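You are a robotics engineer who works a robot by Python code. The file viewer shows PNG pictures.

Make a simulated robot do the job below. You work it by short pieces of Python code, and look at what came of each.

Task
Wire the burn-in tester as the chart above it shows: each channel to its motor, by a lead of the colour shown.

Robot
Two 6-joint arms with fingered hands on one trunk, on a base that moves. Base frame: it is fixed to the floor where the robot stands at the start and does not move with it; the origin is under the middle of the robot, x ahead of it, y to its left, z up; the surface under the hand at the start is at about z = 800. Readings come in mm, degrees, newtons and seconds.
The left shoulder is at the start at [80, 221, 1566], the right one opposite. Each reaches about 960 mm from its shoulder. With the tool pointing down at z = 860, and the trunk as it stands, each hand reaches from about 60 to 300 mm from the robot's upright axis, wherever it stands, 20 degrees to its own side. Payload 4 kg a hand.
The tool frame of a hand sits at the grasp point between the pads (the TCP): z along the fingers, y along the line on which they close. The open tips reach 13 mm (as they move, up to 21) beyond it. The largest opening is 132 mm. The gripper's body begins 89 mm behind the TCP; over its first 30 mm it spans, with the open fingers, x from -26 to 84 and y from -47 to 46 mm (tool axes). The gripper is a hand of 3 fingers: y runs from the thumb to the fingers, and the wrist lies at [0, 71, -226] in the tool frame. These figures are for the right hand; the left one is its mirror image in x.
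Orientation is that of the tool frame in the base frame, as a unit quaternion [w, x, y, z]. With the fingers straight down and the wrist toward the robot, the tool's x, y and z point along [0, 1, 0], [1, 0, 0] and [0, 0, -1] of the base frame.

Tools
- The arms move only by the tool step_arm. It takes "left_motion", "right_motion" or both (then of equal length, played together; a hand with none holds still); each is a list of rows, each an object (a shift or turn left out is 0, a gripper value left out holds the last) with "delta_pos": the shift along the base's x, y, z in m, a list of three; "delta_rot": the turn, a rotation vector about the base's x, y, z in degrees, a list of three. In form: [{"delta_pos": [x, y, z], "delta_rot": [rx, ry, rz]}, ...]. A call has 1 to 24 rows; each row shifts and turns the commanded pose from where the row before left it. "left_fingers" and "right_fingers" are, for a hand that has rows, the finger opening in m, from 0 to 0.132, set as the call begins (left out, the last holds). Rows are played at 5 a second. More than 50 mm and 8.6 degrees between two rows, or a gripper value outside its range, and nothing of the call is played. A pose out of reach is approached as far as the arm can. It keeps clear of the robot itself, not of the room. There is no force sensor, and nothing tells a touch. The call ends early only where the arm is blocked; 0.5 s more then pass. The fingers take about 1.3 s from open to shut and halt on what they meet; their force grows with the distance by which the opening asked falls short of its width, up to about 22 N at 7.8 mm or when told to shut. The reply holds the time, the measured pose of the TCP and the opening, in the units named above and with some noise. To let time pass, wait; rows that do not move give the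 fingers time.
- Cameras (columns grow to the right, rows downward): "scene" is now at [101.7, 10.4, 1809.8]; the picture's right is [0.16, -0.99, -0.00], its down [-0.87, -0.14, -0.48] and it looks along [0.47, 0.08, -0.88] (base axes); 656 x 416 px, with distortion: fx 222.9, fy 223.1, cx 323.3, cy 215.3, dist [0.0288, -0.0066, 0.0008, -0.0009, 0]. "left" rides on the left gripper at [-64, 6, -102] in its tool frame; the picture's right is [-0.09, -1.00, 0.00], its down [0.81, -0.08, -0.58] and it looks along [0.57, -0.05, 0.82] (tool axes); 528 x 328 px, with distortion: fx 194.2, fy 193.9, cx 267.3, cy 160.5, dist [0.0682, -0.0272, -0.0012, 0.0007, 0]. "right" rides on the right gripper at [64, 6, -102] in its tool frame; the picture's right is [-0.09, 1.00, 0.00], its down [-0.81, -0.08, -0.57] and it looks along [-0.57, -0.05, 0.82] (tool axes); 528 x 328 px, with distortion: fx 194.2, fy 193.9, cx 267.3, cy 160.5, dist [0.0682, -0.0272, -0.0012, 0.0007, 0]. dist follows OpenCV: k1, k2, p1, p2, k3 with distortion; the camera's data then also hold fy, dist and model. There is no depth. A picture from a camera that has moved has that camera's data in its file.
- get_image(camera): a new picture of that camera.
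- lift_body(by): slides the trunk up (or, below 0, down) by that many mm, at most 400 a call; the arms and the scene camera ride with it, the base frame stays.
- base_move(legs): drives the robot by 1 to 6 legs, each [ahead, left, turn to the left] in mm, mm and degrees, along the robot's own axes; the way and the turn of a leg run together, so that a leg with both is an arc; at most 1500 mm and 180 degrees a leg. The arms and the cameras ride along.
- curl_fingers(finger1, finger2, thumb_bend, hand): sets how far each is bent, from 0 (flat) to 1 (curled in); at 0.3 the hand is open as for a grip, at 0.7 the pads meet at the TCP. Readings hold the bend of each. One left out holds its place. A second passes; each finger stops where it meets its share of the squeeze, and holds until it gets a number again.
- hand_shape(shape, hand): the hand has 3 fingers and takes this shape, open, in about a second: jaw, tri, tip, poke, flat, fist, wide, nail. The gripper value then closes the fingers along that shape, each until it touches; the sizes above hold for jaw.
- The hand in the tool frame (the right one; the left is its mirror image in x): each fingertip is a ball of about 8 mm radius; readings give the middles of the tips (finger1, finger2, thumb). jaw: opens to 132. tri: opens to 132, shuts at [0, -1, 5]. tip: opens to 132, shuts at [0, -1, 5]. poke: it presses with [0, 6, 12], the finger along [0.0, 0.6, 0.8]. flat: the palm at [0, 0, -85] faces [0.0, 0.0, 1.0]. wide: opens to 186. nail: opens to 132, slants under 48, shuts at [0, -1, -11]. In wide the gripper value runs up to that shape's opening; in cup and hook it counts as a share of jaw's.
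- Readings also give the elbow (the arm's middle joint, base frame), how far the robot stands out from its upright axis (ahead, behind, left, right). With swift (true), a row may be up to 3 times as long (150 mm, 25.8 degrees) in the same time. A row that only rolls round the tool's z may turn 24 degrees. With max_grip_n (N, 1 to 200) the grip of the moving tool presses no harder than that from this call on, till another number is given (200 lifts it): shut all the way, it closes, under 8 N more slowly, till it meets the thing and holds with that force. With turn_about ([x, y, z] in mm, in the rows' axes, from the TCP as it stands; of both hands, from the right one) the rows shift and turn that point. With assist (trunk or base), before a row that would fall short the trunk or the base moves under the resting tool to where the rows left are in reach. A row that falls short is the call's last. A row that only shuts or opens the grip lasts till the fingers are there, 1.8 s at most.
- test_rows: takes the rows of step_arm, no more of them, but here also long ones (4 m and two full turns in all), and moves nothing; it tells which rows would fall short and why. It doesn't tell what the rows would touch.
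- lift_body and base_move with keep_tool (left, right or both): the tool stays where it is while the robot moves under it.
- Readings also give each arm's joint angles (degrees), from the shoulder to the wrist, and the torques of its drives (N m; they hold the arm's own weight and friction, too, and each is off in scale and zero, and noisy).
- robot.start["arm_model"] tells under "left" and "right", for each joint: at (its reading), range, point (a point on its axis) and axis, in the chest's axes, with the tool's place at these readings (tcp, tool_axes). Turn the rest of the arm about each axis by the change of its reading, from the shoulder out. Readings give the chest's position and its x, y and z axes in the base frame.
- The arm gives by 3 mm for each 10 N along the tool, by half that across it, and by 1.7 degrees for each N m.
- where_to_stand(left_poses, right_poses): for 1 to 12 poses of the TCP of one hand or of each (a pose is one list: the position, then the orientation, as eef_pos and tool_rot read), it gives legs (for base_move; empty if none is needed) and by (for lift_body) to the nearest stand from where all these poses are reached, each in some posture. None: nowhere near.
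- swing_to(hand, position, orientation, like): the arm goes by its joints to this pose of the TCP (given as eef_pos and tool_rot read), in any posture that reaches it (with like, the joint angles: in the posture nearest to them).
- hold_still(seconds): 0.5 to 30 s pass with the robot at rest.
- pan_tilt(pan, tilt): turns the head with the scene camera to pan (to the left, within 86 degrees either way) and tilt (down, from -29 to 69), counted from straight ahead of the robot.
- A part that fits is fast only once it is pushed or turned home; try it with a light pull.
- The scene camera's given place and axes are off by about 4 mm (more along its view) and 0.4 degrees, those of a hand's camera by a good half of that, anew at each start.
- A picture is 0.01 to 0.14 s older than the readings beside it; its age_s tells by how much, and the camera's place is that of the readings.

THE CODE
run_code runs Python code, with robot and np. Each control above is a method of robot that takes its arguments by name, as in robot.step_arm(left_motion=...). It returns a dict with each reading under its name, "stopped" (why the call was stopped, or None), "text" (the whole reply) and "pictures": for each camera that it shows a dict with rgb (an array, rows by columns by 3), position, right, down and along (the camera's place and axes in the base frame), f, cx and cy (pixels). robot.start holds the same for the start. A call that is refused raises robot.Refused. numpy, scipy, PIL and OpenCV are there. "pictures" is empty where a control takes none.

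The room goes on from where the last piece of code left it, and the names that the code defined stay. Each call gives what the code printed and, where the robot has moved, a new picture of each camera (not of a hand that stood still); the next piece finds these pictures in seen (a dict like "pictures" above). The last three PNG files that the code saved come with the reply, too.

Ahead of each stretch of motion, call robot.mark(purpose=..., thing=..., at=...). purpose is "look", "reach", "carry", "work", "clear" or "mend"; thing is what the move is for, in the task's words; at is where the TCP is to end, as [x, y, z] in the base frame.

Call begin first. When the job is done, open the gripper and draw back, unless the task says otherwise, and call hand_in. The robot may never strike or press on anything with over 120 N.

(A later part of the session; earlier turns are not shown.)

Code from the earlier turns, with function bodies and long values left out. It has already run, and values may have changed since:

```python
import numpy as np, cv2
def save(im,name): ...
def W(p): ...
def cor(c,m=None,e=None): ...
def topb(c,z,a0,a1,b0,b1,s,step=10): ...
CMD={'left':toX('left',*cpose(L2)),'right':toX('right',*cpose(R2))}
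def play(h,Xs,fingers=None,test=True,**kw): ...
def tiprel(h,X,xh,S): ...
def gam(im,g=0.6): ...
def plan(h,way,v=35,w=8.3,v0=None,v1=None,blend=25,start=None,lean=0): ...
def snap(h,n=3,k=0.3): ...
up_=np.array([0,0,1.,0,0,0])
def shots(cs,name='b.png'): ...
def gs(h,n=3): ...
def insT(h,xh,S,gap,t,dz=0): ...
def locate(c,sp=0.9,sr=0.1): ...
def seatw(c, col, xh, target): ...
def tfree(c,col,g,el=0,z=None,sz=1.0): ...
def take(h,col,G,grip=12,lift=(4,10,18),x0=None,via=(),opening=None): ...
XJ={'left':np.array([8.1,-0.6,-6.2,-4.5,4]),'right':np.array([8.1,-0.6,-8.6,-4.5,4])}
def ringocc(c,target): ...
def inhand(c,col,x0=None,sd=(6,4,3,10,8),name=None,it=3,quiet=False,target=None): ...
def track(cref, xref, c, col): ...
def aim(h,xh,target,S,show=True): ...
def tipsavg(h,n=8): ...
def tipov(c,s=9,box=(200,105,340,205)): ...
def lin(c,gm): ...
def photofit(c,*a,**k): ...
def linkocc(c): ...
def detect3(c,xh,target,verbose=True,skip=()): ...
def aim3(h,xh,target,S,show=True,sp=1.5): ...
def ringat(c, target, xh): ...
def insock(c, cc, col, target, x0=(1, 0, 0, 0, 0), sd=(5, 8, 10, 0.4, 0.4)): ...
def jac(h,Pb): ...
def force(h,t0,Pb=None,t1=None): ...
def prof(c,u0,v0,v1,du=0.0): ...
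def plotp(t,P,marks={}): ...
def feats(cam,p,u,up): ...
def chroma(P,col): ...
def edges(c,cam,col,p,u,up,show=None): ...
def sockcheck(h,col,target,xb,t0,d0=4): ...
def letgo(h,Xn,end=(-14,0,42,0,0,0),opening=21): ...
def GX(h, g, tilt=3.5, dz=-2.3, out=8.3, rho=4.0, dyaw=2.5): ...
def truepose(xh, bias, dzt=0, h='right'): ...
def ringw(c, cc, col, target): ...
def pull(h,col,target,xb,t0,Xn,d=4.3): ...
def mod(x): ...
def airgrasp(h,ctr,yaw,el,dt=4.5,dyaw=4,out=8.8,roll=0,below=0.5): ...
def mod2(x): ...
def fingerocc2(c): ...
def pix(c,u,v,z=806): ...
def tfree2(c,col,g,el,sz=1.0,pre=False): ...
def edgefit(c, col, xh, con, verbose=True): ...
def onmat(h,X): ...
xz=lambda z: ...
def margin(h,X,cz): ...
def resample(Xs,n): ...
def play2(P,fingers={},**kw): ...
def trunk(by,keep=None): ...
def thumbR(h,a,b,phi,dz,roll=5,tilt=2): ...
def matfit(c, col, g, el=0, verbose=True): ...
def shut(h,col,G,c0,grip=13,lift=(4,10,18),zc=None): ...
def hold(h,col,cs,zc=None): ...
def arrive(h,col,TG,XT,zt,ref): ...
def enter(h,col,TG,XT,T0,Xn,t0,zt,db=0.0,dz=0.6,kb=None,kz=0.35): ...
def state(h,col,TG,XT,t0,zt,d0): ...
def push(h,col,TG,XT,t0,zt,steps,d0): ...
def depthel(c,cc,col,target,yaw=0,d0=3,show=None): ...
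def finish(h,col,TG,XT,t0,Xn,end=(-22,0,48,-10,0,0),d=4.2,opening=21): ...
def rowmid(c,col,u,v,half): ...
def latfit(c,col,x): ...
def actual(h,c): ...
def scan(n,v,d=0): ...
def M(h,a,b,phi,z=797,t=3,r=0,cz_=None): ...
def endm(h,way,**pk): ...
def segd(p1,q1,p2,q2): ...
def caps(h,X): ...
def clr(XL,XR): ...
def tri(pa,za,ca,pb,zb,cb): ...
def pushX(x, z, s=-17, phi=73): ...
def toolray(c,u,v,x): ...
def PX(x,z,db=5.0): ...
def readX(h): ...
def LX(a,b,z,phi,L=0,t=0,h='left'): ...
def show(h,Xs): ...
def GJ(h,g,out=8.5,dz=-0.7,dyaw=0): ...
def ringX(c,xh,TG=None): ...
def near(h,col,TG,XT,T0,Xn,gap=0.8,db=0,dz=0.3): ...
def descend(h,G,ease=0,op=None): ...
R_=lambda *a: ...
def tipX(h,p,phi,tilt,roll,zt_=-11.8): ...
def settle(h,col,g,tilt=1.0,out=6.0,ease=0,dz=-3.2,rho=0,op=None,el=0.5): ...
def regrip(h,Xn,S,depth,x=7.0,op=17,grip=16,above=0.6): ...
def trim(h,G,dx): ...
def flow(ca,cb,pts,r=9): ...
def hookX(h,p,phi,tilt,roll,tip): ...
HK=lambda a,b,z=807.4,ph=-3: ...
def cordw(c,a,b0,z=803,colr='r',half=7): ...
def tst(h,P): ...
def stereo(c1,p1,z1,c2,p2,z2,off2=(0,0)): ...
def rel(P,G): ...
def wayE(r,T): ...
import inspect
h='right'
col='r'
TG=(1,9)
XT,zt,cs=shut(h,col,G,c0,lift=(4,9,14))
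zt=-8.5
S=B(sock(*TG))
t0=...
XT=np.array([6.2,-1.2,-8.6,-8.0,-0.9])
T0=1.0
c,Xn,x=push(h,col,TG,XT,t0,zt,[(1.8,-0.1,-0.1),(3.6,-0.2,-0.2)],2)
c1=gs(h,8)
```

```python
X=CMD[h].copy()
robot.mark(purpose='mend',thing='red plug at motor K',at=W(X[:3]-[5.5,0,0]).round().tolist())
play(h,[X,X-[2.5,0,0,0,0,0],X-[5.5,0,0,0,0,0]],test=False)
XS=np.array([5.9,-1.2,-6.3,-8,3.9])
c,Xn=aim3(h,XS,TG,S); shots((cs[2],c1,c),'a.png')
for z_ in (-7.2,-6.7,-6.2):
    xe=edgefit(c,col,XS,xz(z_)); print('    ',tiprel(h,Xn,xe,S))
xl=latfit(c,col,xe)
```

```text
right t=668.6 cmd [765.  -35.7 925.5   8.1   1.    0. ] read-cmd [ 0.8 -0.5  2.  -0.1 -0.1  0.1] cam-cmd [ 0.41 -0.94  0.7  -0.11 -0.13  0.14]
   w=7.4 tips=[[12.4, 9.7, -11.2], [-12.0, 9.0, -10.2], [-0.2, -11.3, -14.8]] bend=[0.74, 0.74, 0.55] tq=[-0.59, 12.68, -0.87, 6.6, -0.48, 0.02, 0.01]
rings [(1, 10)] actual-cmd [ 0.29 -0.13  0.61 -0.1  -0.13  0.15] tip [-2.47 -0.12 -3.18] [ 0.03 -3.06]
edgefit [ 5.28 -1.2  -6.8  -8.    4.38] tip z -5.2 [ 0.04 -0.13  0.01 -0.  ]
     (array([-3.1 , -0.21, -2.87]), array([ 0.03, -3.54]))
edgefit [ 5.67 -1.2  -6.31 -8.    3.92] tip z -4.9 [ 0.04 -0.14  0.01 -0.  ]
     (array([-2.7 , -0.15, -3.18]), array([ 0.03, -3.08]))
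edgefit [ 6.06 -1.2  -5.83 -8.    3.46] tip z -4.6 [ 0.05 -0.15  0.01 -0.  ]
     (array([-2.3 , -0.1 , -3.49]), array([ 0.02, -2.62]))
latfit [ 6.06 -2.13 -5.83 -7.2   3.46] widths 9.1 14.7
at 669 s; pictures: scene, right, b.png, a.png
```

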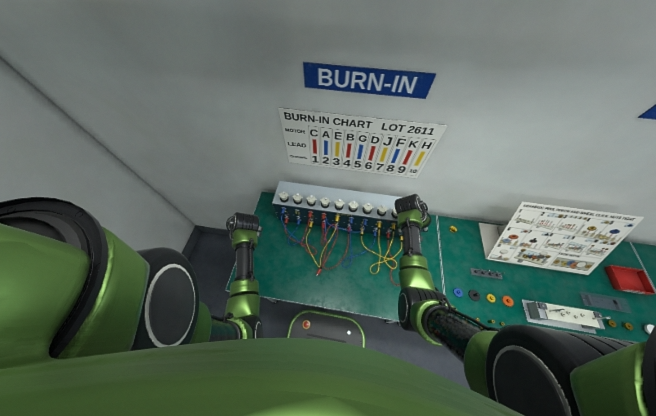

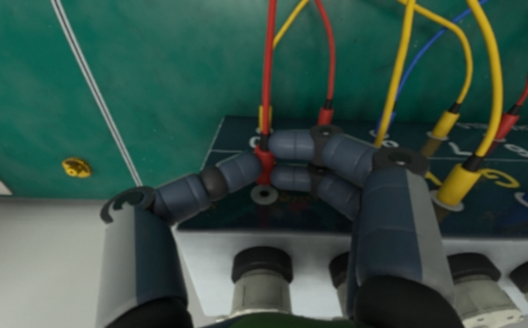

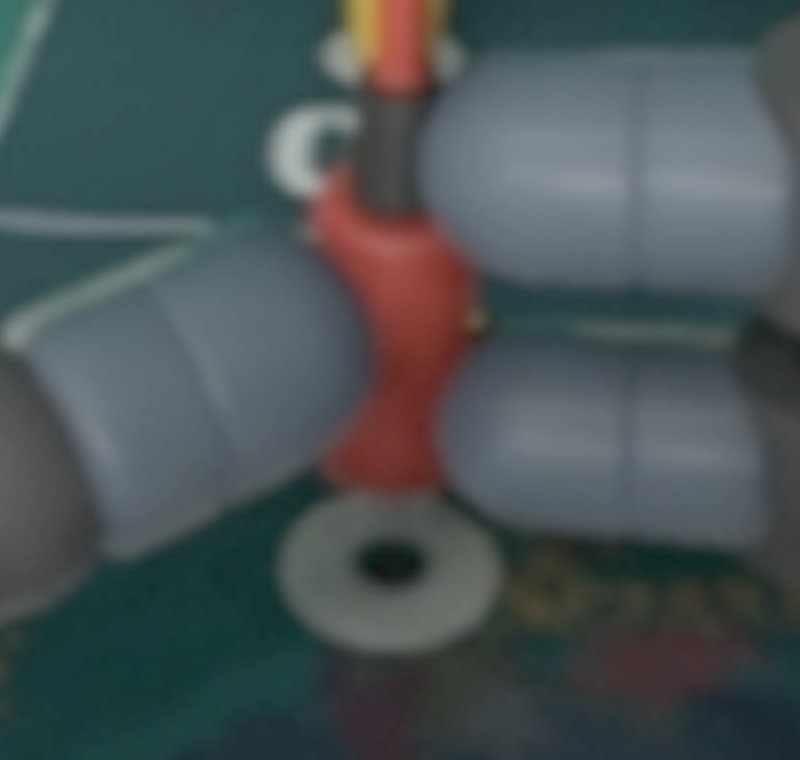

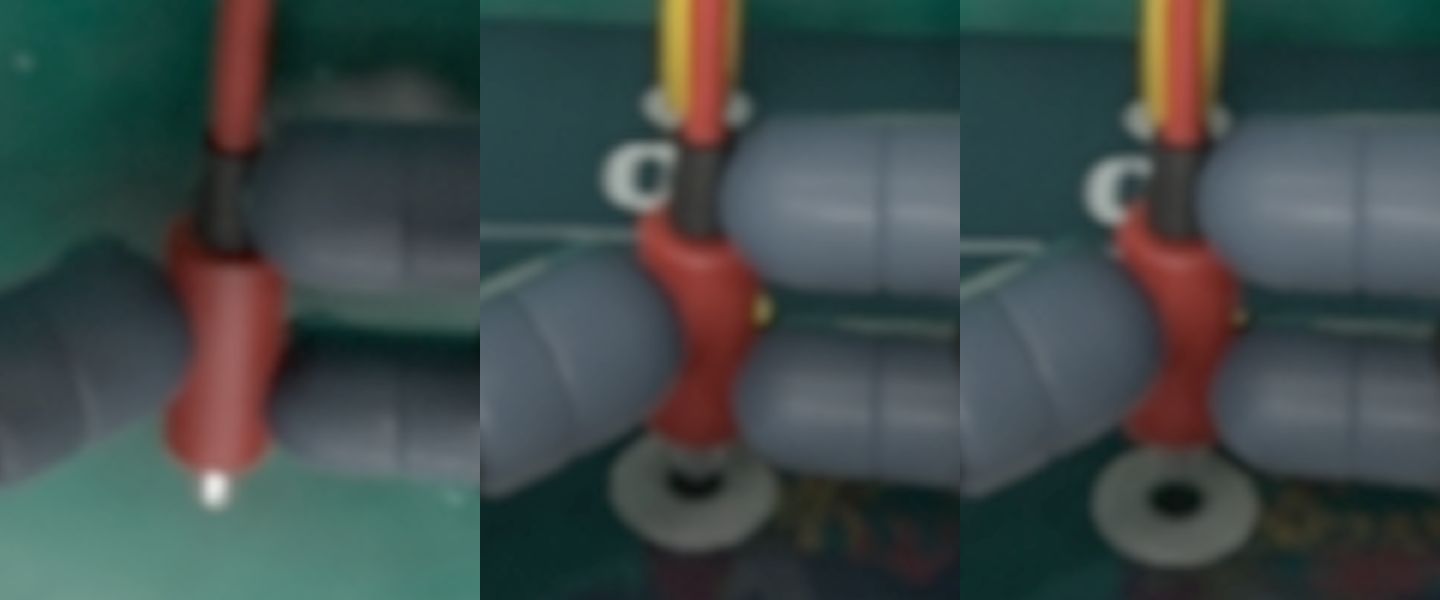

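```python
L=np.array([680,-105,799.3,2,2.5,0.])
way=[[735,-42,924,8,3,0],[692,-88,872,4,3,0],L+up_*22,L]
P=plan(h,way,v=24,v0=8,v1=5,blend=30)
if show(h,P):
    robot.mark(purpose='mend',thing='red plug of channel 9, laid down to grip anew',at=W(L[:3]).round().tolist())
    play(h,P)
    c=gs(h,4); shots((c1,c)); save(gam(topb(cor(c),805,600,760,-185,-25,6,20),0.8),'a.png')
```

```text
11 rows, margins [34, 34, 34, 36, 38, 40, 43, 46, 49, 51, 52, 53] err 0.0
right t=671.9 cmd [ 680.  -105.   799.3    2.     2.5    0. ] read-cmd [ 1.2 -0.8  0.5  0.2  0.   0. ] cam-cmd [ 0.92  0.53 -0.22  0.15 -0.01 -0.05]
   w=5.7 tips=[[12.4, 9.7, -11.2], [-12.0, 9.0, -10.2], [0.4, -10.7, -13.9]] bend=[0.74, 0.74, 0.55] tq=[-1.42, 10.27, -0.85, 5.13, -0.24, 0.05, 0.12]
at 672 s; pictures: scene, right, b.png, a.png
```

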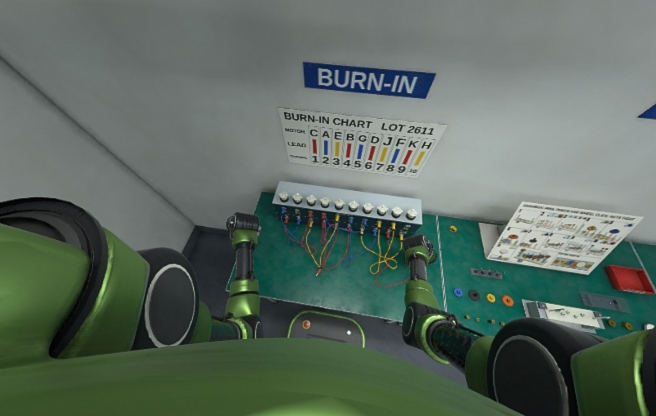

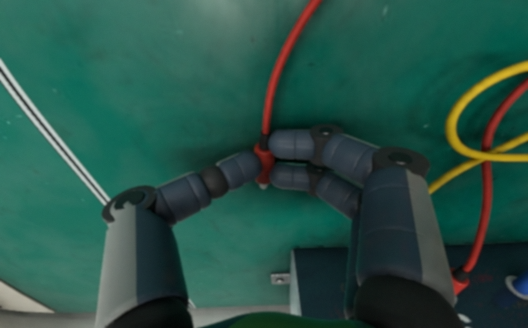

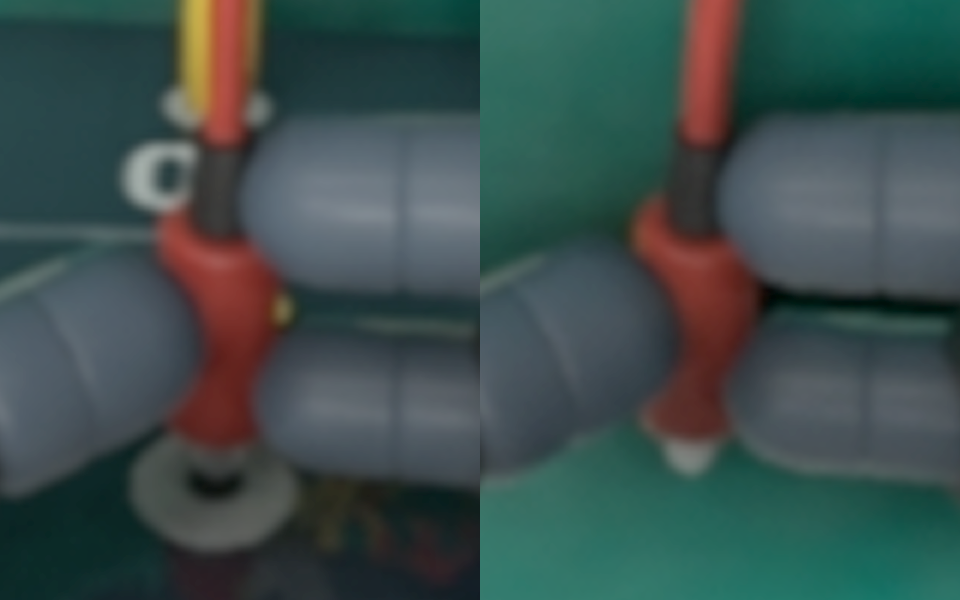

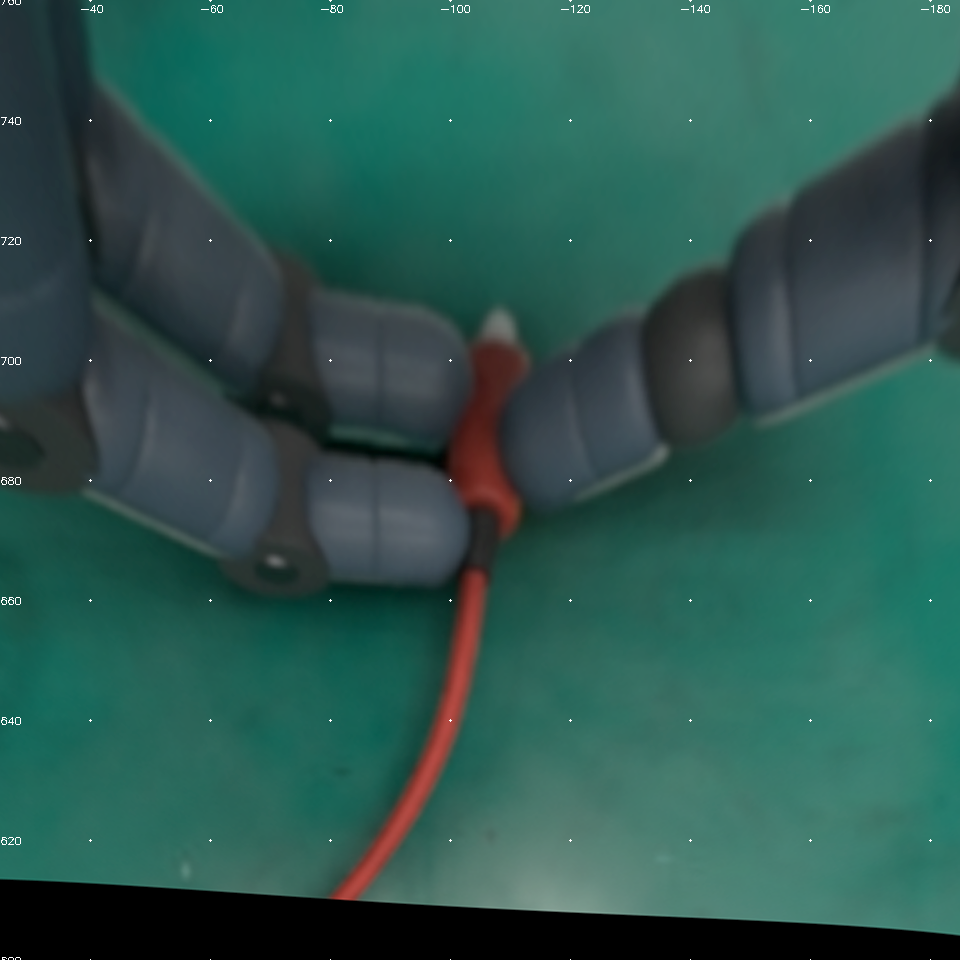

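```python
X=CMD[h].copy()
play(h,[X,X,X+up_*1.5],fingers=21,test=False,max_grip_n=200)
c=snap(h,6,k=0.2); g,im=matfit(c,col,np.array([686,-106.5,-6.]),0.5); save(im,'a.png')
print(GX(h,g,tilt=1,rho=0,dyaw=3,out=5.0,dz=-3.2),CMD[h])
```

```text
right t=673.5 cmd [ 680.  -105.   800.8    2.     2.5    0. ] read-cmd [ 0.9 -0.9 -0.5  0.3 -0.2  0. ] cam-cmd [ 0.65 -0.08 -0.11  0.2  -0.08  0.02]
   w=21.3 tips=[[12.0, 18.2, -10.7], [-12.2, 19.1, -10.1], [-0.1, -19.2, -11.9]] bend=[0.7, 0.69, 0.48] tq=[-0.54, 9.68, -0.75, 5.83, -0.34, -0.09, 0.01]
on mat [ 687.76 -109.7   -31.07    4.51   -0.22] z 806.1 rms 5.2
matfit [ 688.6  -110.21  -31.07  805.63    0.58] [ 0.07 -0.25  0.02]
[ 684.64 -107.42  793.61  -28.07    1.      0.  ] [ 680.14 -105.06  800.76    2.16    2.43    0.01]
at 673 s; pictures: scene, right, a.png
```

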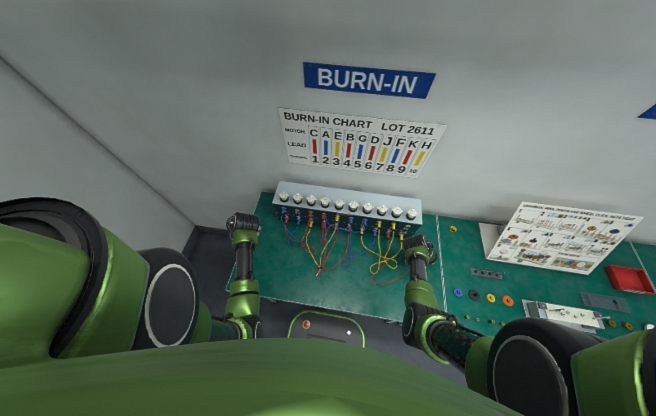

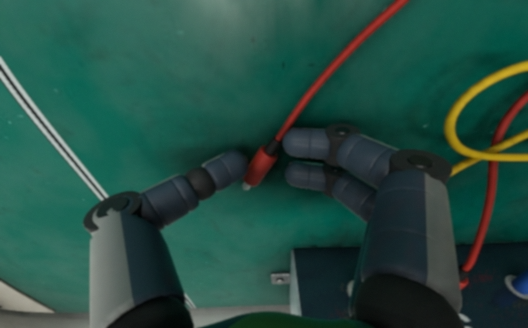

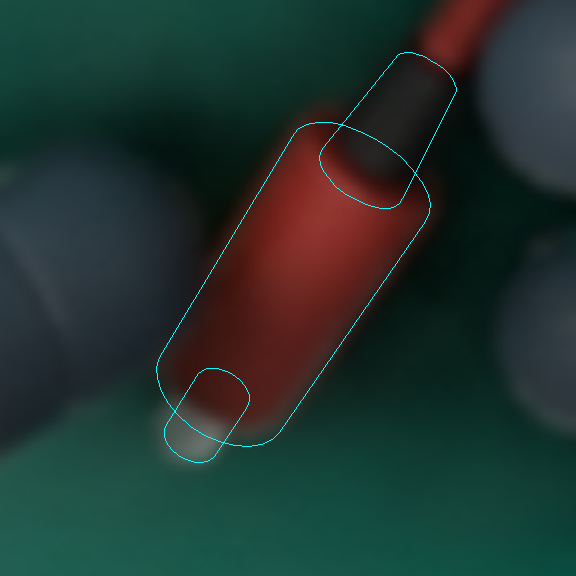

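```python
G=GX(h,g,tilt=1,rho=0,dyaw=3,out=5.2,dz=-3.2); X=CMD[h].copy(); Y=G+up_*9
robot.mark(purpose='mend',thing='red plug of channel 9, gripped anew',at=W(G[:3]).round().tolist())
play(h,[X+(Y-X)*s for s in (0,0.25,0.5,0.75,1)],test=False)
c=snap(h,6,k=0.2); g,im=matfit(c,col,g[:3],0.5); save(im,'a.png')
print(GX(h,g,tilt=1,rho=0,dyaw=3,out=5.2,dz=-3.2),CMD[h])
```

```text
right t=674.8 cmd [ 684.5 -107.3  802.6  -28.1    1.     0. ] read-cmd [-0.5  0.4  1.6  0.1  0.1 -0.2] cam-cmd [-1.08  1.13  1.54  0.12  0.09 -0.07]
   w=21.4 tips=[[12.0, 18.2, -10.7], [-12.2, 19.1, -10.1], [-0.1, -19.2, -11.9]] bend=[0.7, 0.69, 0.48] tq=[-0.12, 12.88, -0.59, 4.82, -0.32, -0.28, 0.11]
on mat [ 687.2  -109.94  -31.53    4.77   -0.44] z 806.0 rms 3.6
matfit [ 687.91 -110.37  -31.53  805.55    0.12] [ 0.05 -0.16  0.01]
[ 683.79 -107.45  793.61  -28.53    1.      0.  ] [ 684.27 -107.13  802.92  -27.98    1.06   -0.07]
at 675 s; pictures: scene, right, a.png
```

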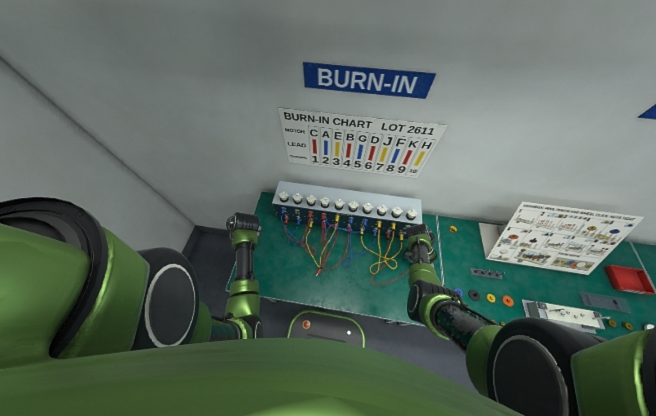

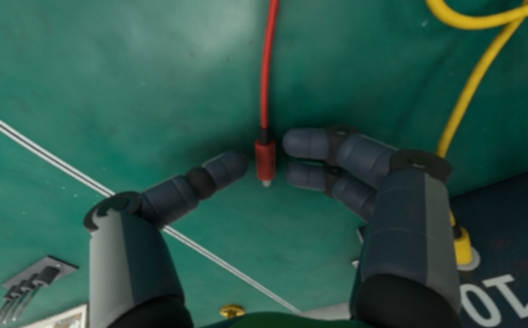

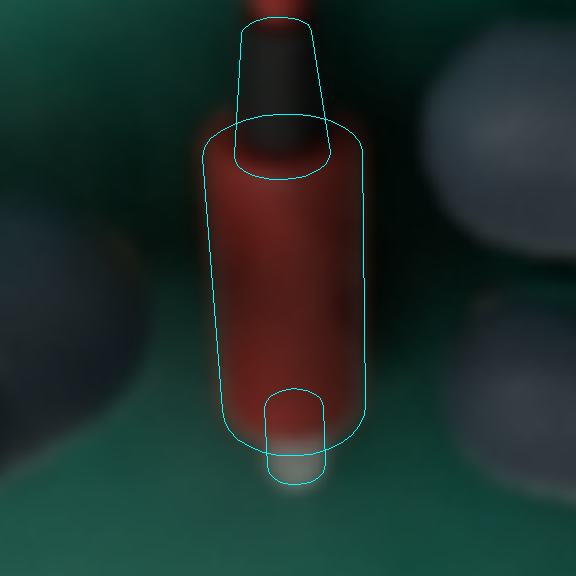

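```python
G=GX(h,g,tilt=1,rho=0,dyaw=3,out=4.7,dz=-3.2)
play(h,[CMD[h],G+up_*4.5,G],test=False); c0=gs(h,4); shots((c0,))
Xa=actual(h,c0); print(Xa); xa,_=inhand(c0,col,XJ[h]); Xa[2]=0.5*(Xa[2]+797.3); x=edgefit(c0,col,xa,onmat(h,Xa))
```

```text
right t=675.8 cmd [ 684.2 -107.7  793.6  -28.5    1.     0. ] read-cmd [ 0.5 -0.2  3.1 -0.2 -0.3 -0.2] cam-cmd [ 1.09 -0.49  4.05 -0.06 -0.17 -0.18]
   w=22.1 tips=[[12.0, 18.2, -10.7], [-11.9, 18.1, -10.6], [0.1, -19.2, -13.2]] bend=[0.7, 0.69, 0.48] tq=[-0.84, 10.82, -0.92, 3.78, 0.55, 0.42, 0.1]
[ 685.31 -108.18  798.06  -28.59    0.83   -0.18]
inhand [ 4.65 -0.78 -7.58 -2.92 -5.7 ] rms 3.5
edgefit [ 4.86 -0.78 -8.07 -2.92 -0.62] tip z -8.3 [ 0.06 -0.19  0.02  0.  ]
at 676 s; pictures: scene, right, b.png
```

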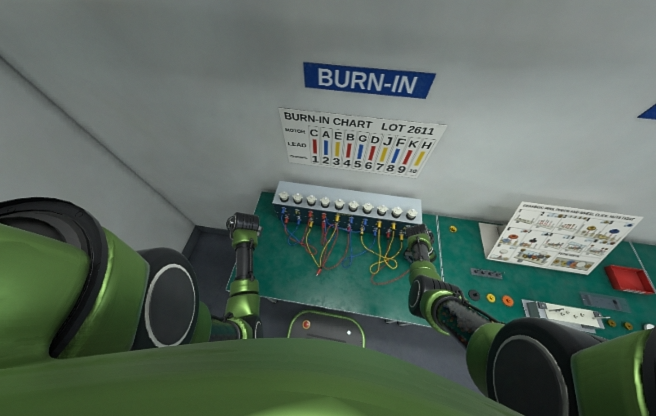

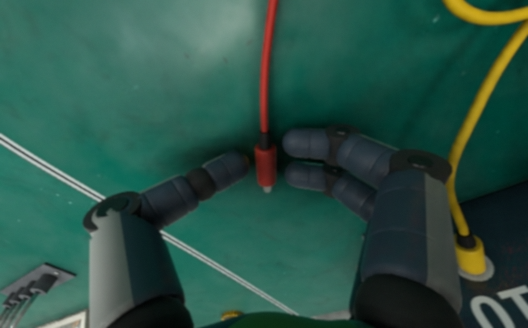

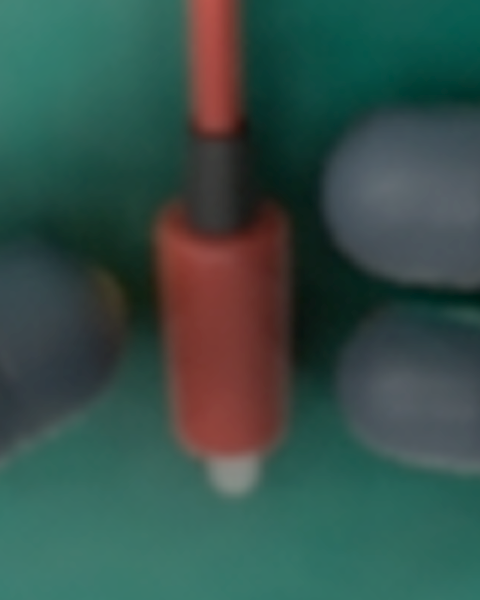

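```python
csold=cs
XT,zt,cs=shut(h,col,G,c0,lift=(4,10,18)); XT=latfit(cs[2],col,XT); print(XT,zt)
shots((csold[2],cs[2]),'a.png')
```

```text
right t=677.0 cmd [ 684.2 -107.7  793.6  -28.5    1.     0. ] read-cmd [ 2.3  0.1  2.6 -0.1 -0.3  0.2] cam-cmd [ 1.59  0.76  2.67  0.04 -0.4   0.03]
   w=9.1 tips=[[11.5, 9.8, -12.5], [-11.5, 10.2, -11.3], [-0.5, -12.4, -13.8]] bend=[0.74, 0.74, 0.54] tq=[-0.63, 10.57, -0.96, 3.83, 0.15, 0.11, 0.08]
right t=678.2 cmd [ 684.2 -107.7  811.6  -28.5    1.     0. ] read-cmd [-0.   1.2 -0.2 -0.1 -0.2  0.2] cam-cmd [ 0.19  0.43 -0.17 -0.   -0.24  0.19]
   w=7.2 tips=[[11.1, 10.4, -11.5], [-11.5, 10.2, -11.3], [0.4, -12.8, -12.9]] bend=[0.73, 0.74, 0.55] tq=[-0.19, 12.13, -1.01, 5.63, -0.42, -0.29, -0.01]
height read 796.7
inhand [ 6.   -1.53 -7.29 -3.98 -6.48] rms 3.4
inhand [ 6.13 -1.74 -6.08 -4.64 -9.65] rms 4.0
edgefit [ 5.36 -1.53 -8.64 -3.98 -1.38] tip z -9.1 [ 0.06 -0.21  0.02  0.  ]
edgefit [ 4.4  -1.74 -8.92 -4.64 -1.5 ] tip z -9.5 [ 0.04 -0.13  0.01 -0.  ]
latfit [ 4.4  -1.55 -8.92 -5.65 -1.5 ] widths 7.9 14.0
[ 4.4  -1.55 -8.92 -5.65 -1.5 ] -8.806585040534328
at 678 s; pictures: scene, right, b.png, a.png
```

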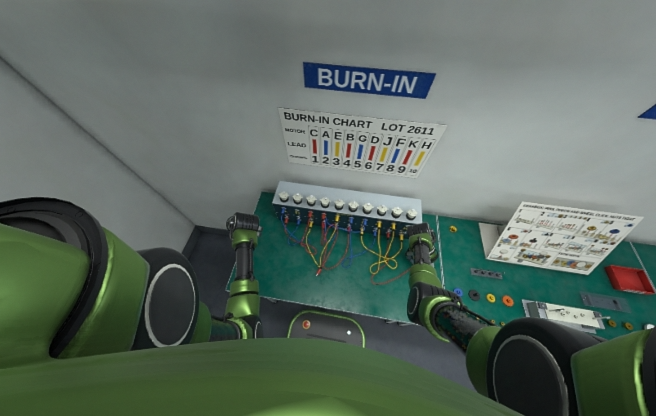

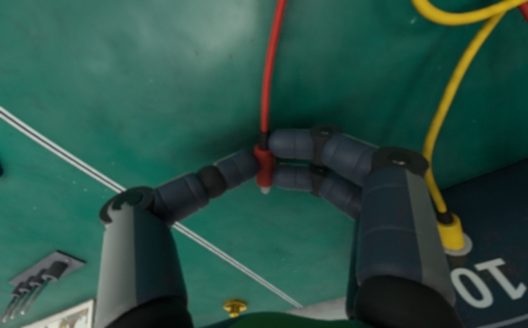

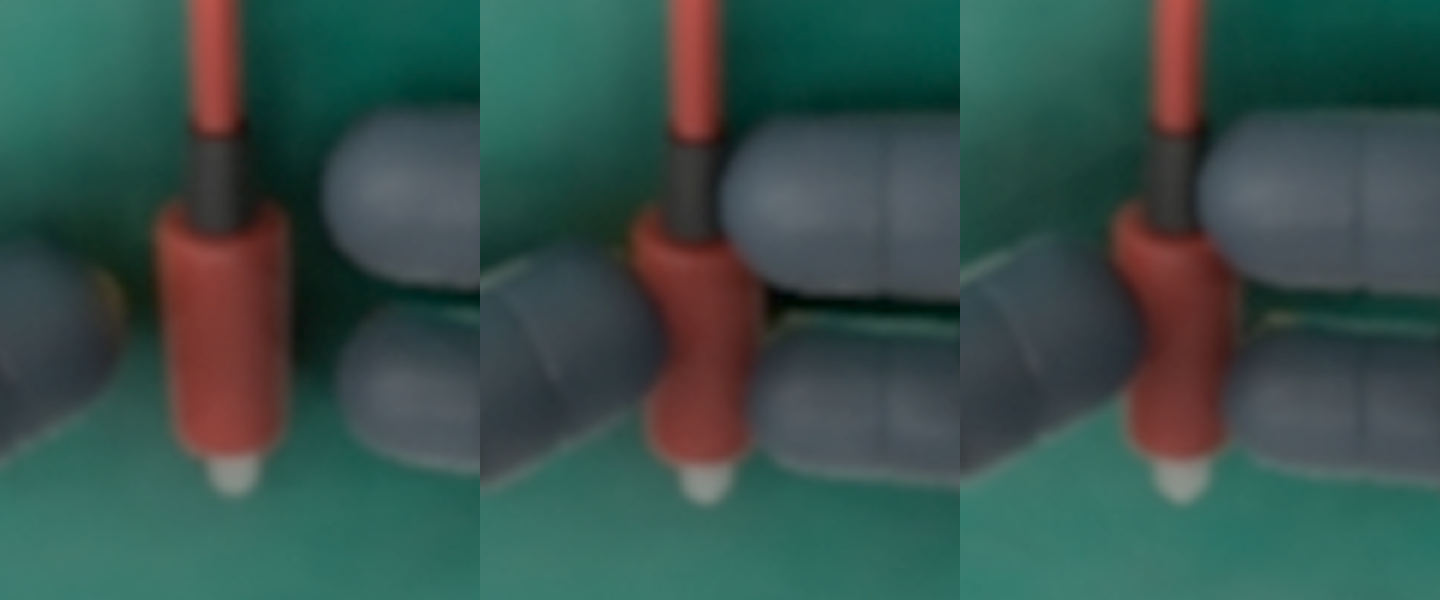

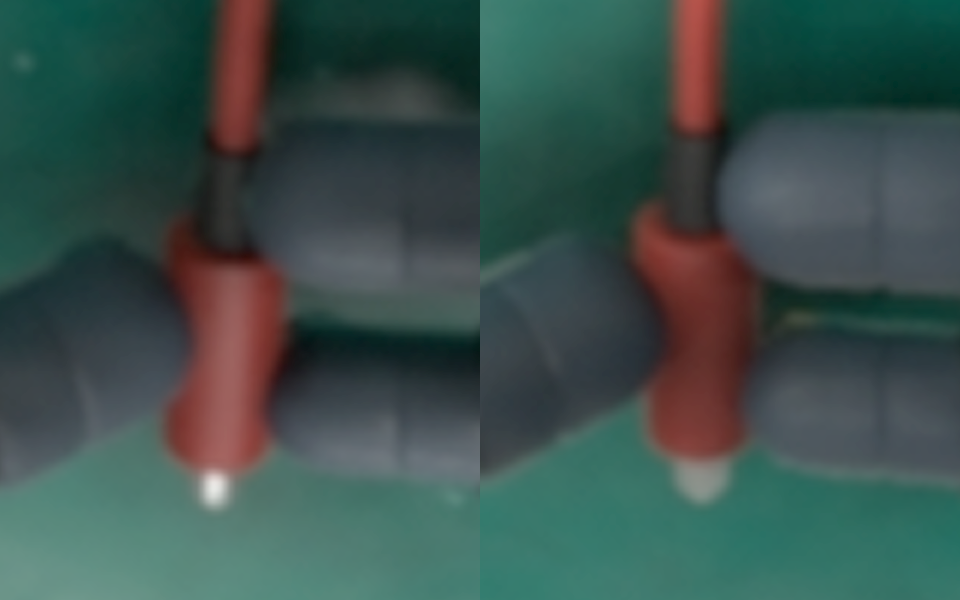

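```python
zt=-8.5; xe=edgefit(cs[2],col,XT,xz(zt)); XT=np.array([xe[0],-1.5,xe[2],-5.6,xe[4]]); T0=0.8
F=insT(h,XT,S,5,T0,0.6); print(F)
way2=[[686,-98,850,-20,4,0],[700,-52,915,-2,5,0],F-[28,0,-1,0,0,0],F]
P2=plan(h,way2,v=26,v0=10,v1=7,blend=35)
if show(h,P2):
    robot.mark(purpose='carry',thing='red plug of channel 9 to motor K',at=W(F[:3]).round().tolist())
    play(h,P2)
    c,Xn,xe,t0=arrive(h,col,TG,XT,zt,cs[2])
```

```text
edgefit [ 4.67 -1.55 -8.64 -5.65 -1.69] tip z -9.2 [ 0.04 -0.11  0.01 -0.  ]
[763.97 -35.14 925.56   5.71   0.8    0.  ]
10 rows, margins [33, 32, 32, 31, 31, 30, 30, 30, 31, 31, 32] err 0.0
right t=680.8 cmd [764.  -35.1 925.6   5.7   0.8   0. ] read-cmd [-0.   0.1  0.4 -0.4 -0.   0.3] cam-cmd [ 0.05  0.65  0.08 -0.38 -0.03  0.32]
   w=6.8 tips=[[11.1, 10.4, -11.5], [-11.5, 10.2, -11.3], [0.0, -12.0, -12.0]] bend=[0.73, 0.73, 0.55] tq=[-0.4, 13.43, -0.99, 6.16, -0.51, 0.09, 0.09]
rings [(1, 10)] actual-cmd [-0.15  0.26 -0.12 -0.39 -0.03  0.32] tip [-5.15  0.03  0.45] [-0.29  2.42]
edgefit [ 4.43 -1.5  -8.49 -5.6   0.18] tip z -8.4 [ 0.07 -0.22  0.02 -0.  ]
at 681 s; pictures: scene, right, b.png, a.png
```

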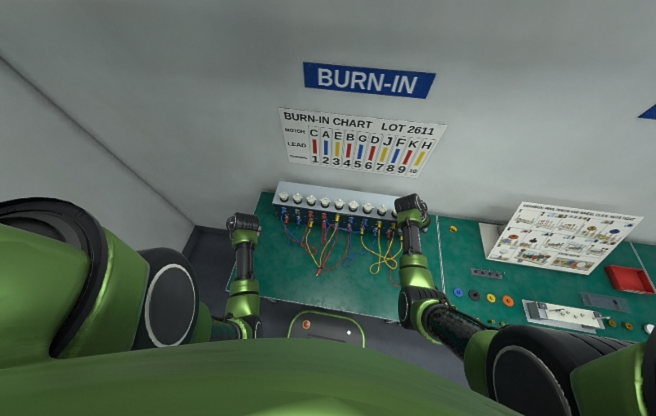

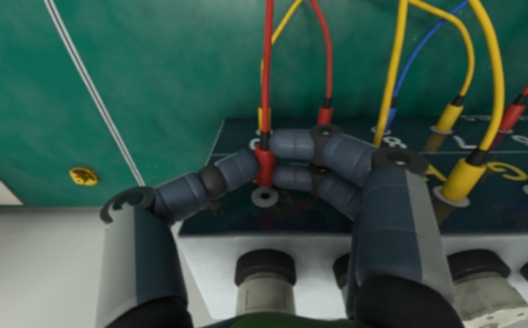

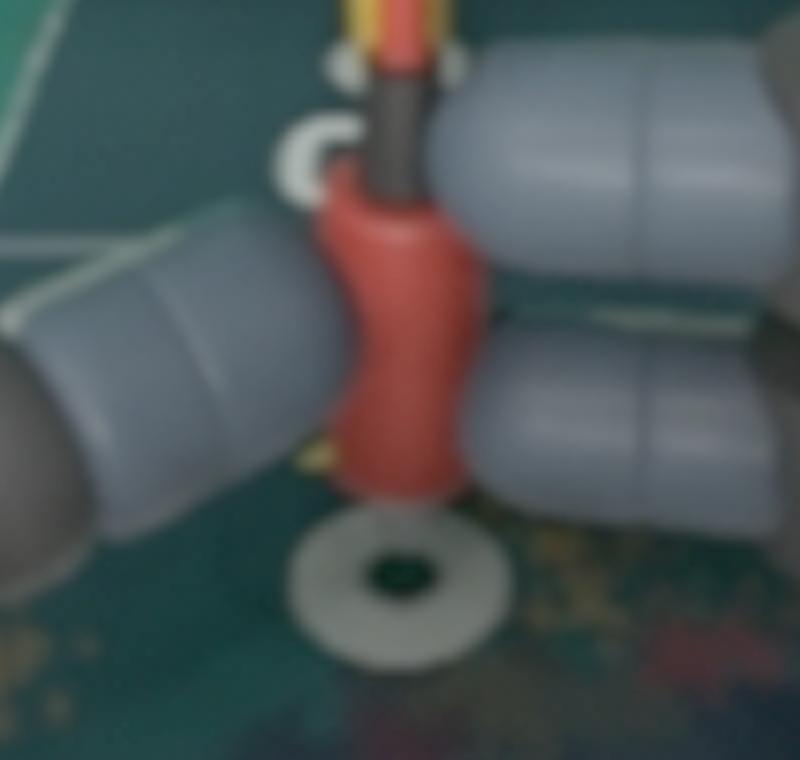

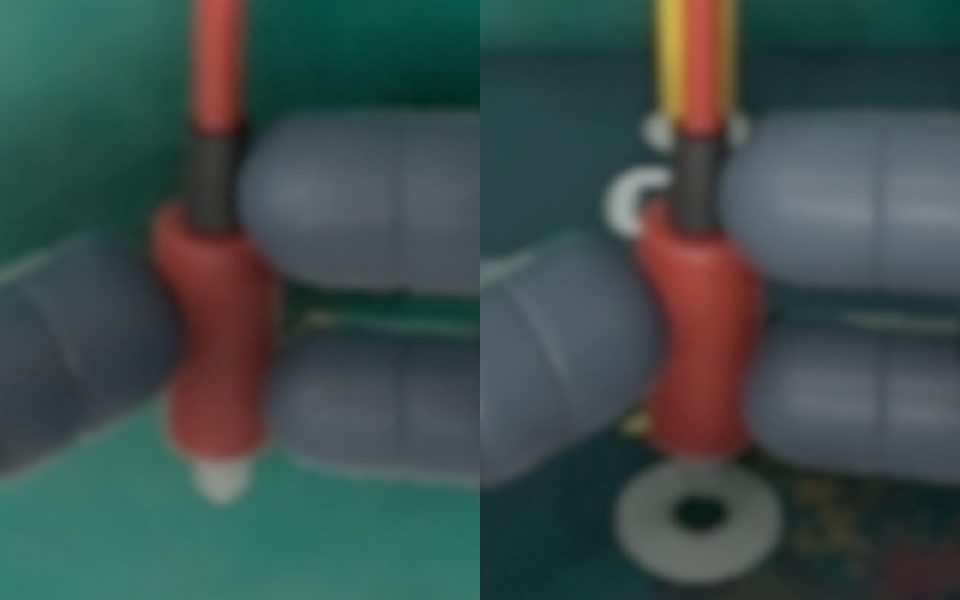

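```python
XT=np.array([4.5,-1.5,-8.45,-5.6,-0.1]); T0=1.7
c,Xn=near(h,col,TG,XT,T0,Xn,gap=0.8,db=0.1,dz=0.8)
```

```text
right t=681.9 cmd [768.5 -35.  926.1   5.7   1.7   0. ] read-cmd [ 1.  -0.1  0.7 -0.  -0.2 -0.2] cam-cmd [ 1.69  0.34 -0.17  0.13 -0.08 -0.1 ]
   w=6.8 tips=[[11.1, 10.4, -11.5], [-11.5, 10.2, -11.3], [0.0, -12.0, -12.0]] bend=[0.73, 0.74, 0.55] tq=[-0.23, 13.63, -0.91, 7.2, -0.5, 0.36, 0.22]
rings [(1, 10)] actual-cmd [ 0.53  0.02 -1.29  0.13 -0.1  -0.1 ] tip [-0.25  0.2  -0.53] [0.25 1.71]
at 682 s; pictures: scene, right, b.png
```

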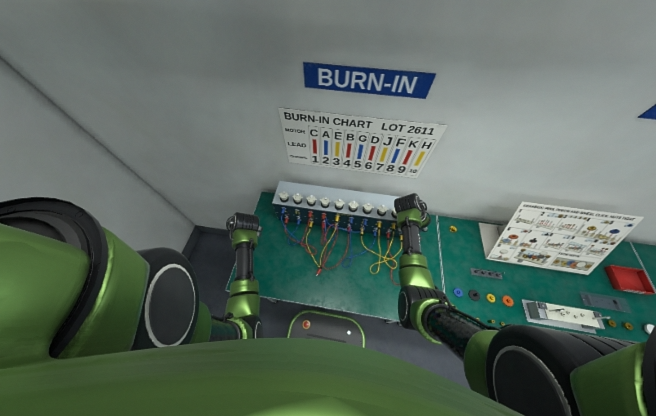

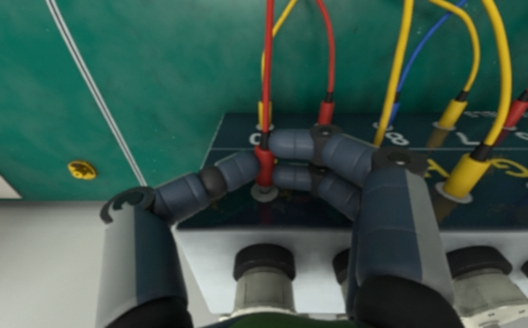

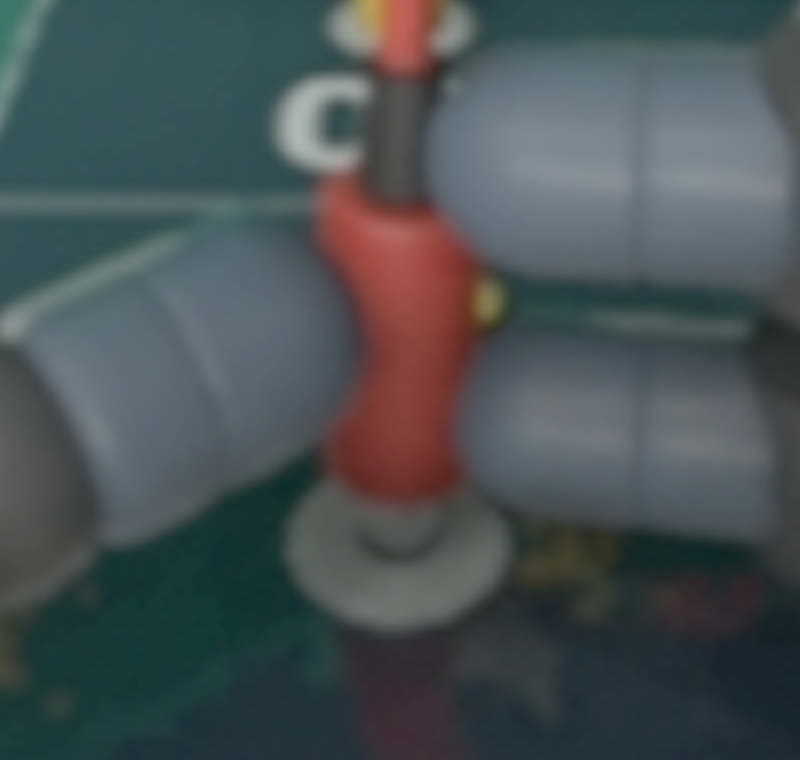

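```python
force(h,t0,S)
c,Xn,x=push(h,col,TG,XT,t0,zt,[(0.8,0,0.5),(2.6,-0.1,0.7)],2)
```

```text
force by hand [1.1 0.2 0.8] resid [-0.32  0.93 -0.42 -0.05  0.   -0.02]
right t=683.2 cmd [771.1 -35.1 926.8   5.7   1.7   0. ] read-cmd [ 0.1  0.2 -0.7 -0.2 -0.1 -0.1] cam-cmd [ 0.49  0.36 -0.77  0.13 -0.08 -0.07]
   w=6.3 tips=[[11.1, 10.4, -11.5], [-11.5, 10.2, -11.3], [-0.3, -11.8, -13.8]] bend=[0.73, 0.74, 0.55] tq=[-0.92, 15.73, -1.0, 7.14, -0.55, 0.7, 0.35]
rings [(1, 10)] actual [770.4 -34.7 924.9   5.8   1.6  -0.1] -cmd [-0.7  0.4 -1.9  0.1 -0.1 -0.1]
force by hand [2.7 0.3 0.9] resid [ 0.19 -0.11  0.12  0.02  0.01 -0.01]
edges: depth 0.5 el 1.8 resid [ 0.05 -0.15  0.  ] front only 0.0
tip [ 1.14  0.46 -0.42] [0.25 1.7 ]
edgefit [ 4.17 -1.5  -8.54 -5.6  -0.5 ] tip z -8.7 [ 0.04 -0.13  0.01 -0.  ]
at 683 s; pictures: scene, b.png
```

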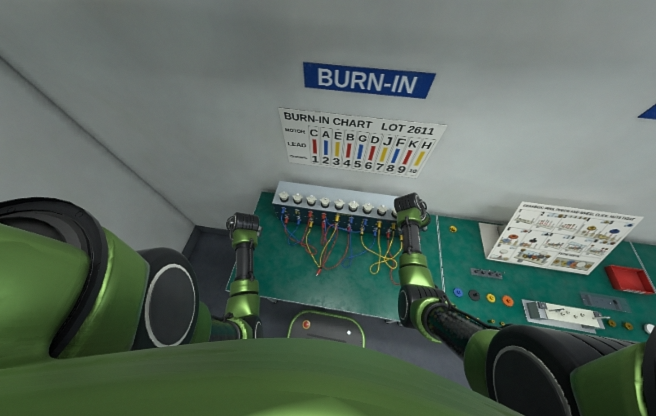

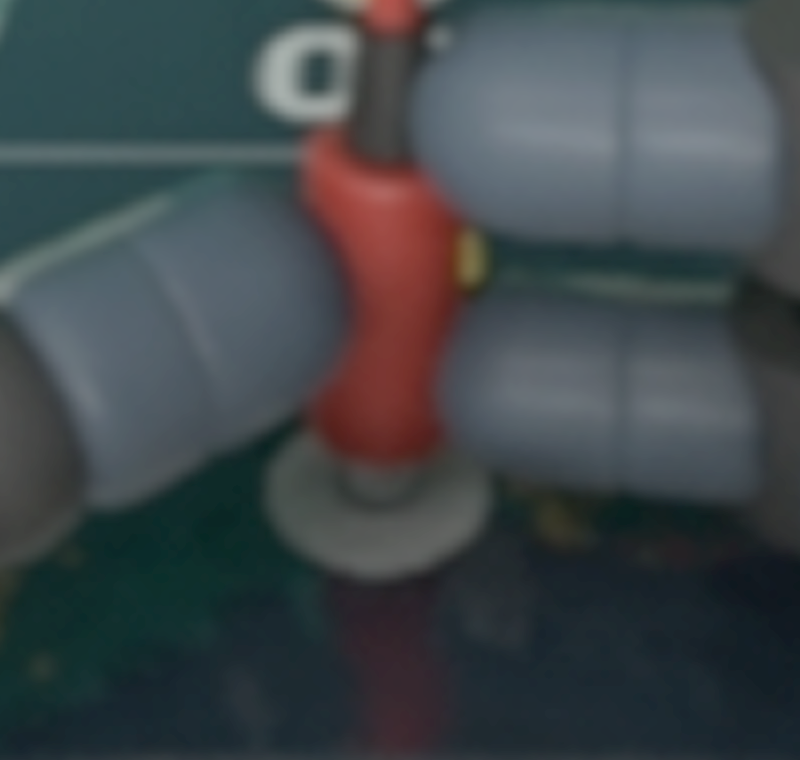

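```python
c,Xn,x=push(h,col,TG,XT,t0,zt,[(2.2,-0.1,-0.2),(4.4,-0.2,-0.4)],3)
```

```text
right t=684.0 cmd [775.5 -35.3 926.4   5.7   1.7   0. ] read-cmd [-2.2 -0.1 -0.8 -0.  -0.2 -0. ] cam-cmd [-2.63  1.02 -0.88  0.06 -0.26 -0.07]
   w=6.2 tips=[[11.1, 10.4, -11.5], [-11.5, 10.2, -11.3], [-0.6, -10.8, -14.5]] bend=[0.73, 0.74, 0.55] tq=[-0.51, 17.78, -1.04, 7.8, -0.7, 1.18, 0.57]
rings [(1, 10)] actual [772.2 -34.9 925.    5.8   1.4  -0.1] -cmd [-3.2  0.4 -1.5  0.1 -0.3 -0.1]
force by hand [ 5.2 -0.4  0.9] resid [-0.02 -0.59  0.17 -0.01  0.02 -0.01]
edges: depth 2.4 el 2.8 resid [ 0.03 -0.08  0.  ] front only 1.9
tip [ 3.01  0.27 -0.47] [0.17 1.53]
edgefit [ 3.96 -1.5  -8.59 -5.6  -1.24] tip z -9.0 [ 0.03 -0.09  0.01 -0.  ]
at 684 s; pictures: scene, b.png
```

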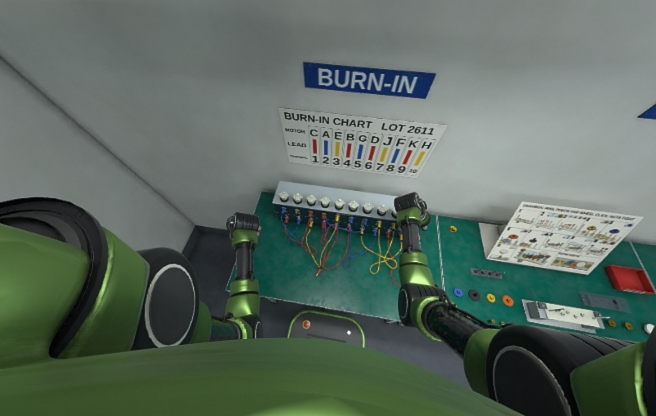

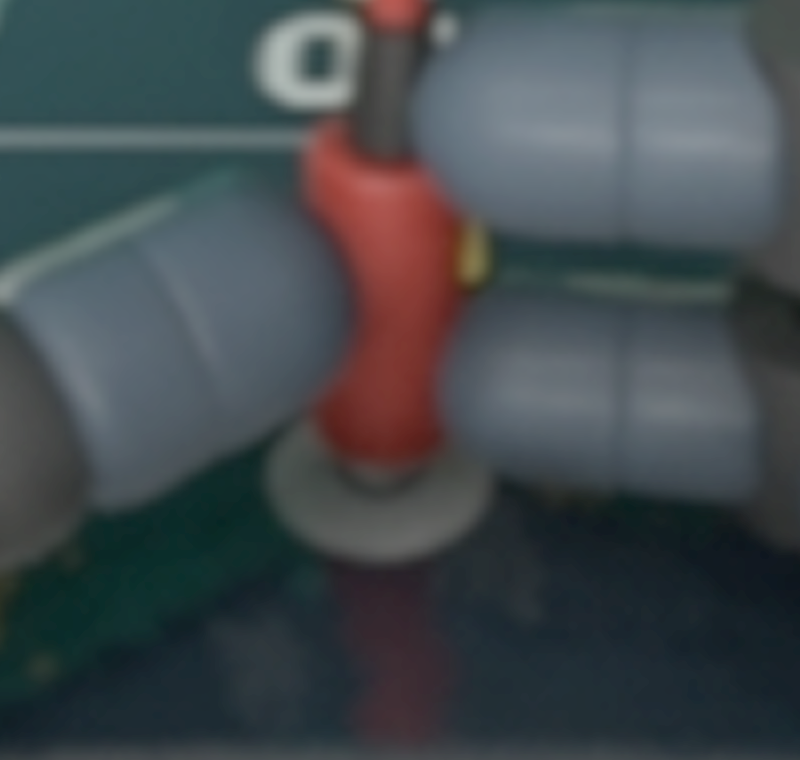

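```python
c,Xn,x=push(h,col,TG,XT,t0,zt,[(2.2,-0.1,0),(4.4,-0.1,0),(6.2,-0.1,0),(7.6,-0.1,0)],7); seatw(c,col,XT,TG)
```

```text
right t=685.2 cmd [783.1 -35.4 926.4   5.7   1.7   0. ] read-cmd [-4.7  0.4 -1.5 -0.  -0.2 -0. ] cam-cmd [-4.67 -0.76 -0.24  0.05 -0.31 -0.08]
   w=6.3 tips=[[11.1, 10.4, -11.5], [-11.5, 10.2, -11.3], [-0.6, -10.8, -14.5]] bend=[0.73, 0.74, 0.55] tq=[-1.04, 20.63, -0.77, 8.9, -0.59, 2.39, 1.12]
rings [(1, 10)] actual [776.9 -34.8 924.8   5.8   1.4  -0.1] -cmd [-6.2  0.6 -1.6  0.1 -0.3 -0.1]
force by hand [11.3 -0.1 -0.9] resid [ 0.04 -0.43  0.15 -0.01  0.07 -0.07]
edges: depth 6.4 el 2.7 resid [ 0.03 -0.1   0.  ] front only 6.1
tip [ 7.64  0.3  -0.65] [0.18 1.47]
edgefit [ 3.63 -1.5  -8.62 -5.6  -1.85] tip z -9.3 [ 0.04 -0.12  0.01 -0.  ]
ring shows 5.11 mm
at 685 s; pictures: scene, right, b.png
```

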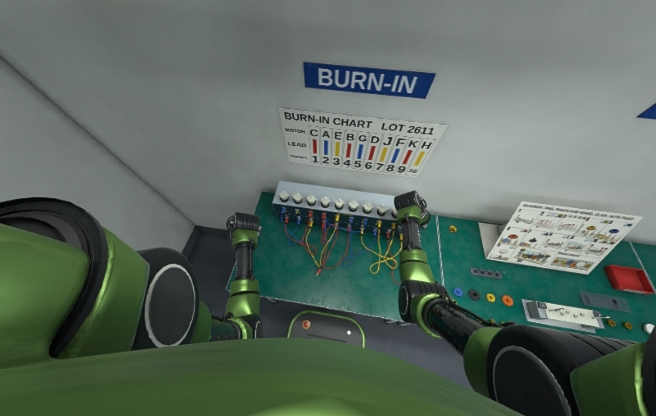

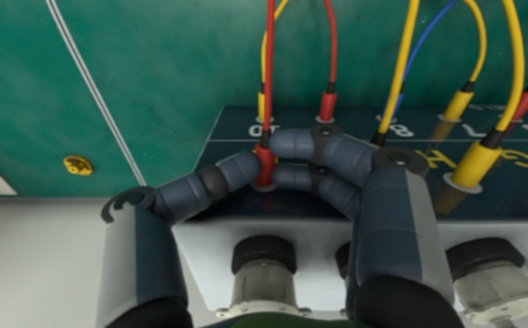

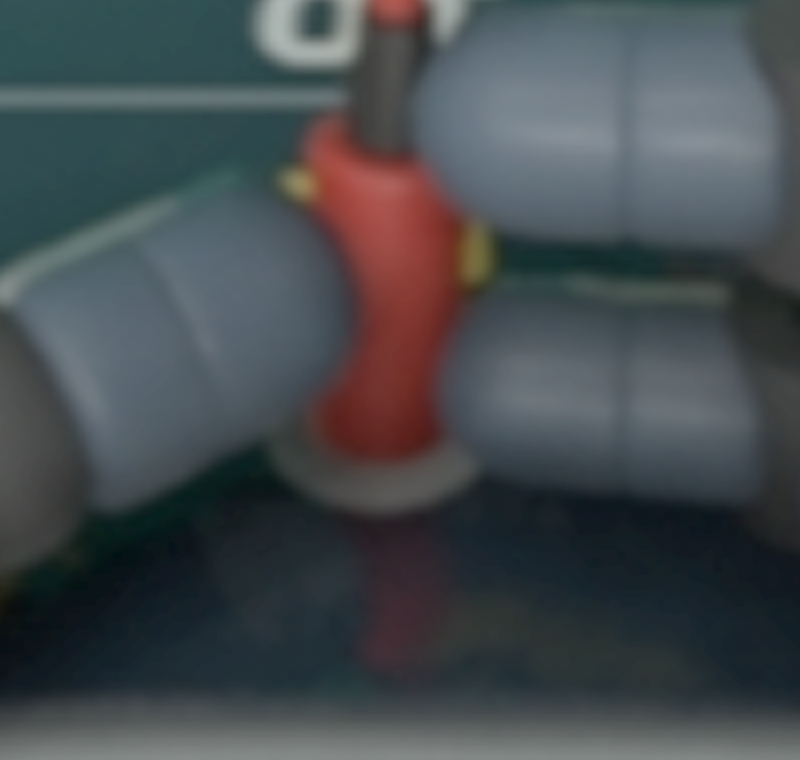

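```python
c,Xn,x=push(h,col,TG,XT,t0,zt,[(1.1,-0.1,0.1),(2.2,-0.2,0.2)],7); seatw(c,col,XT,TG)
```

```text
right t=685.8 cmd [785.3 -35.6 926.6   5.7   1.7   0. ] read-cmd [-6.6  0.3 -1.5  0.1 -0.3 -0.2] cam-cmd [-6.56 -0.89 -0.23  0.1  -0.38 -0.08]
   w=6.4 tips=[[11.1, 10.4, -11.5], [-11.5, 10.2, -11.3], [-0.6, -10.8, -14.5]] bend=[0.73, 0.74, 0.55] tq=[-0.44, 22.84, -1.02, 9.8, -0.83, 3.15, 1.42]
rings [(1, 10)] actual [776.9 -35.  924.8   5.8   1.3  -0.1] -cmd [-8.4  0.6 -1.9  0.1 -0.4 -0.1]
force by hand [15.1 -1.3 -1.5] resid [-0.16 -0.56  0.1  -0.04  0.06 -0.05]
edges: depth 6.0 el 1.7 resid [ 0.03 -0.1   0.  ] front only 5.7
tip [ 7.66  0.15 -0.72] [0.23 1.39]
edgefit [ 3.39 -1.5  -8.57 -5.6  -1.25] tip z -9.0 [ 0.04 -0.13  0.01 -0.  ]
ring shows 5.04 mm
at 686 s; pictures: scene, b.png
```

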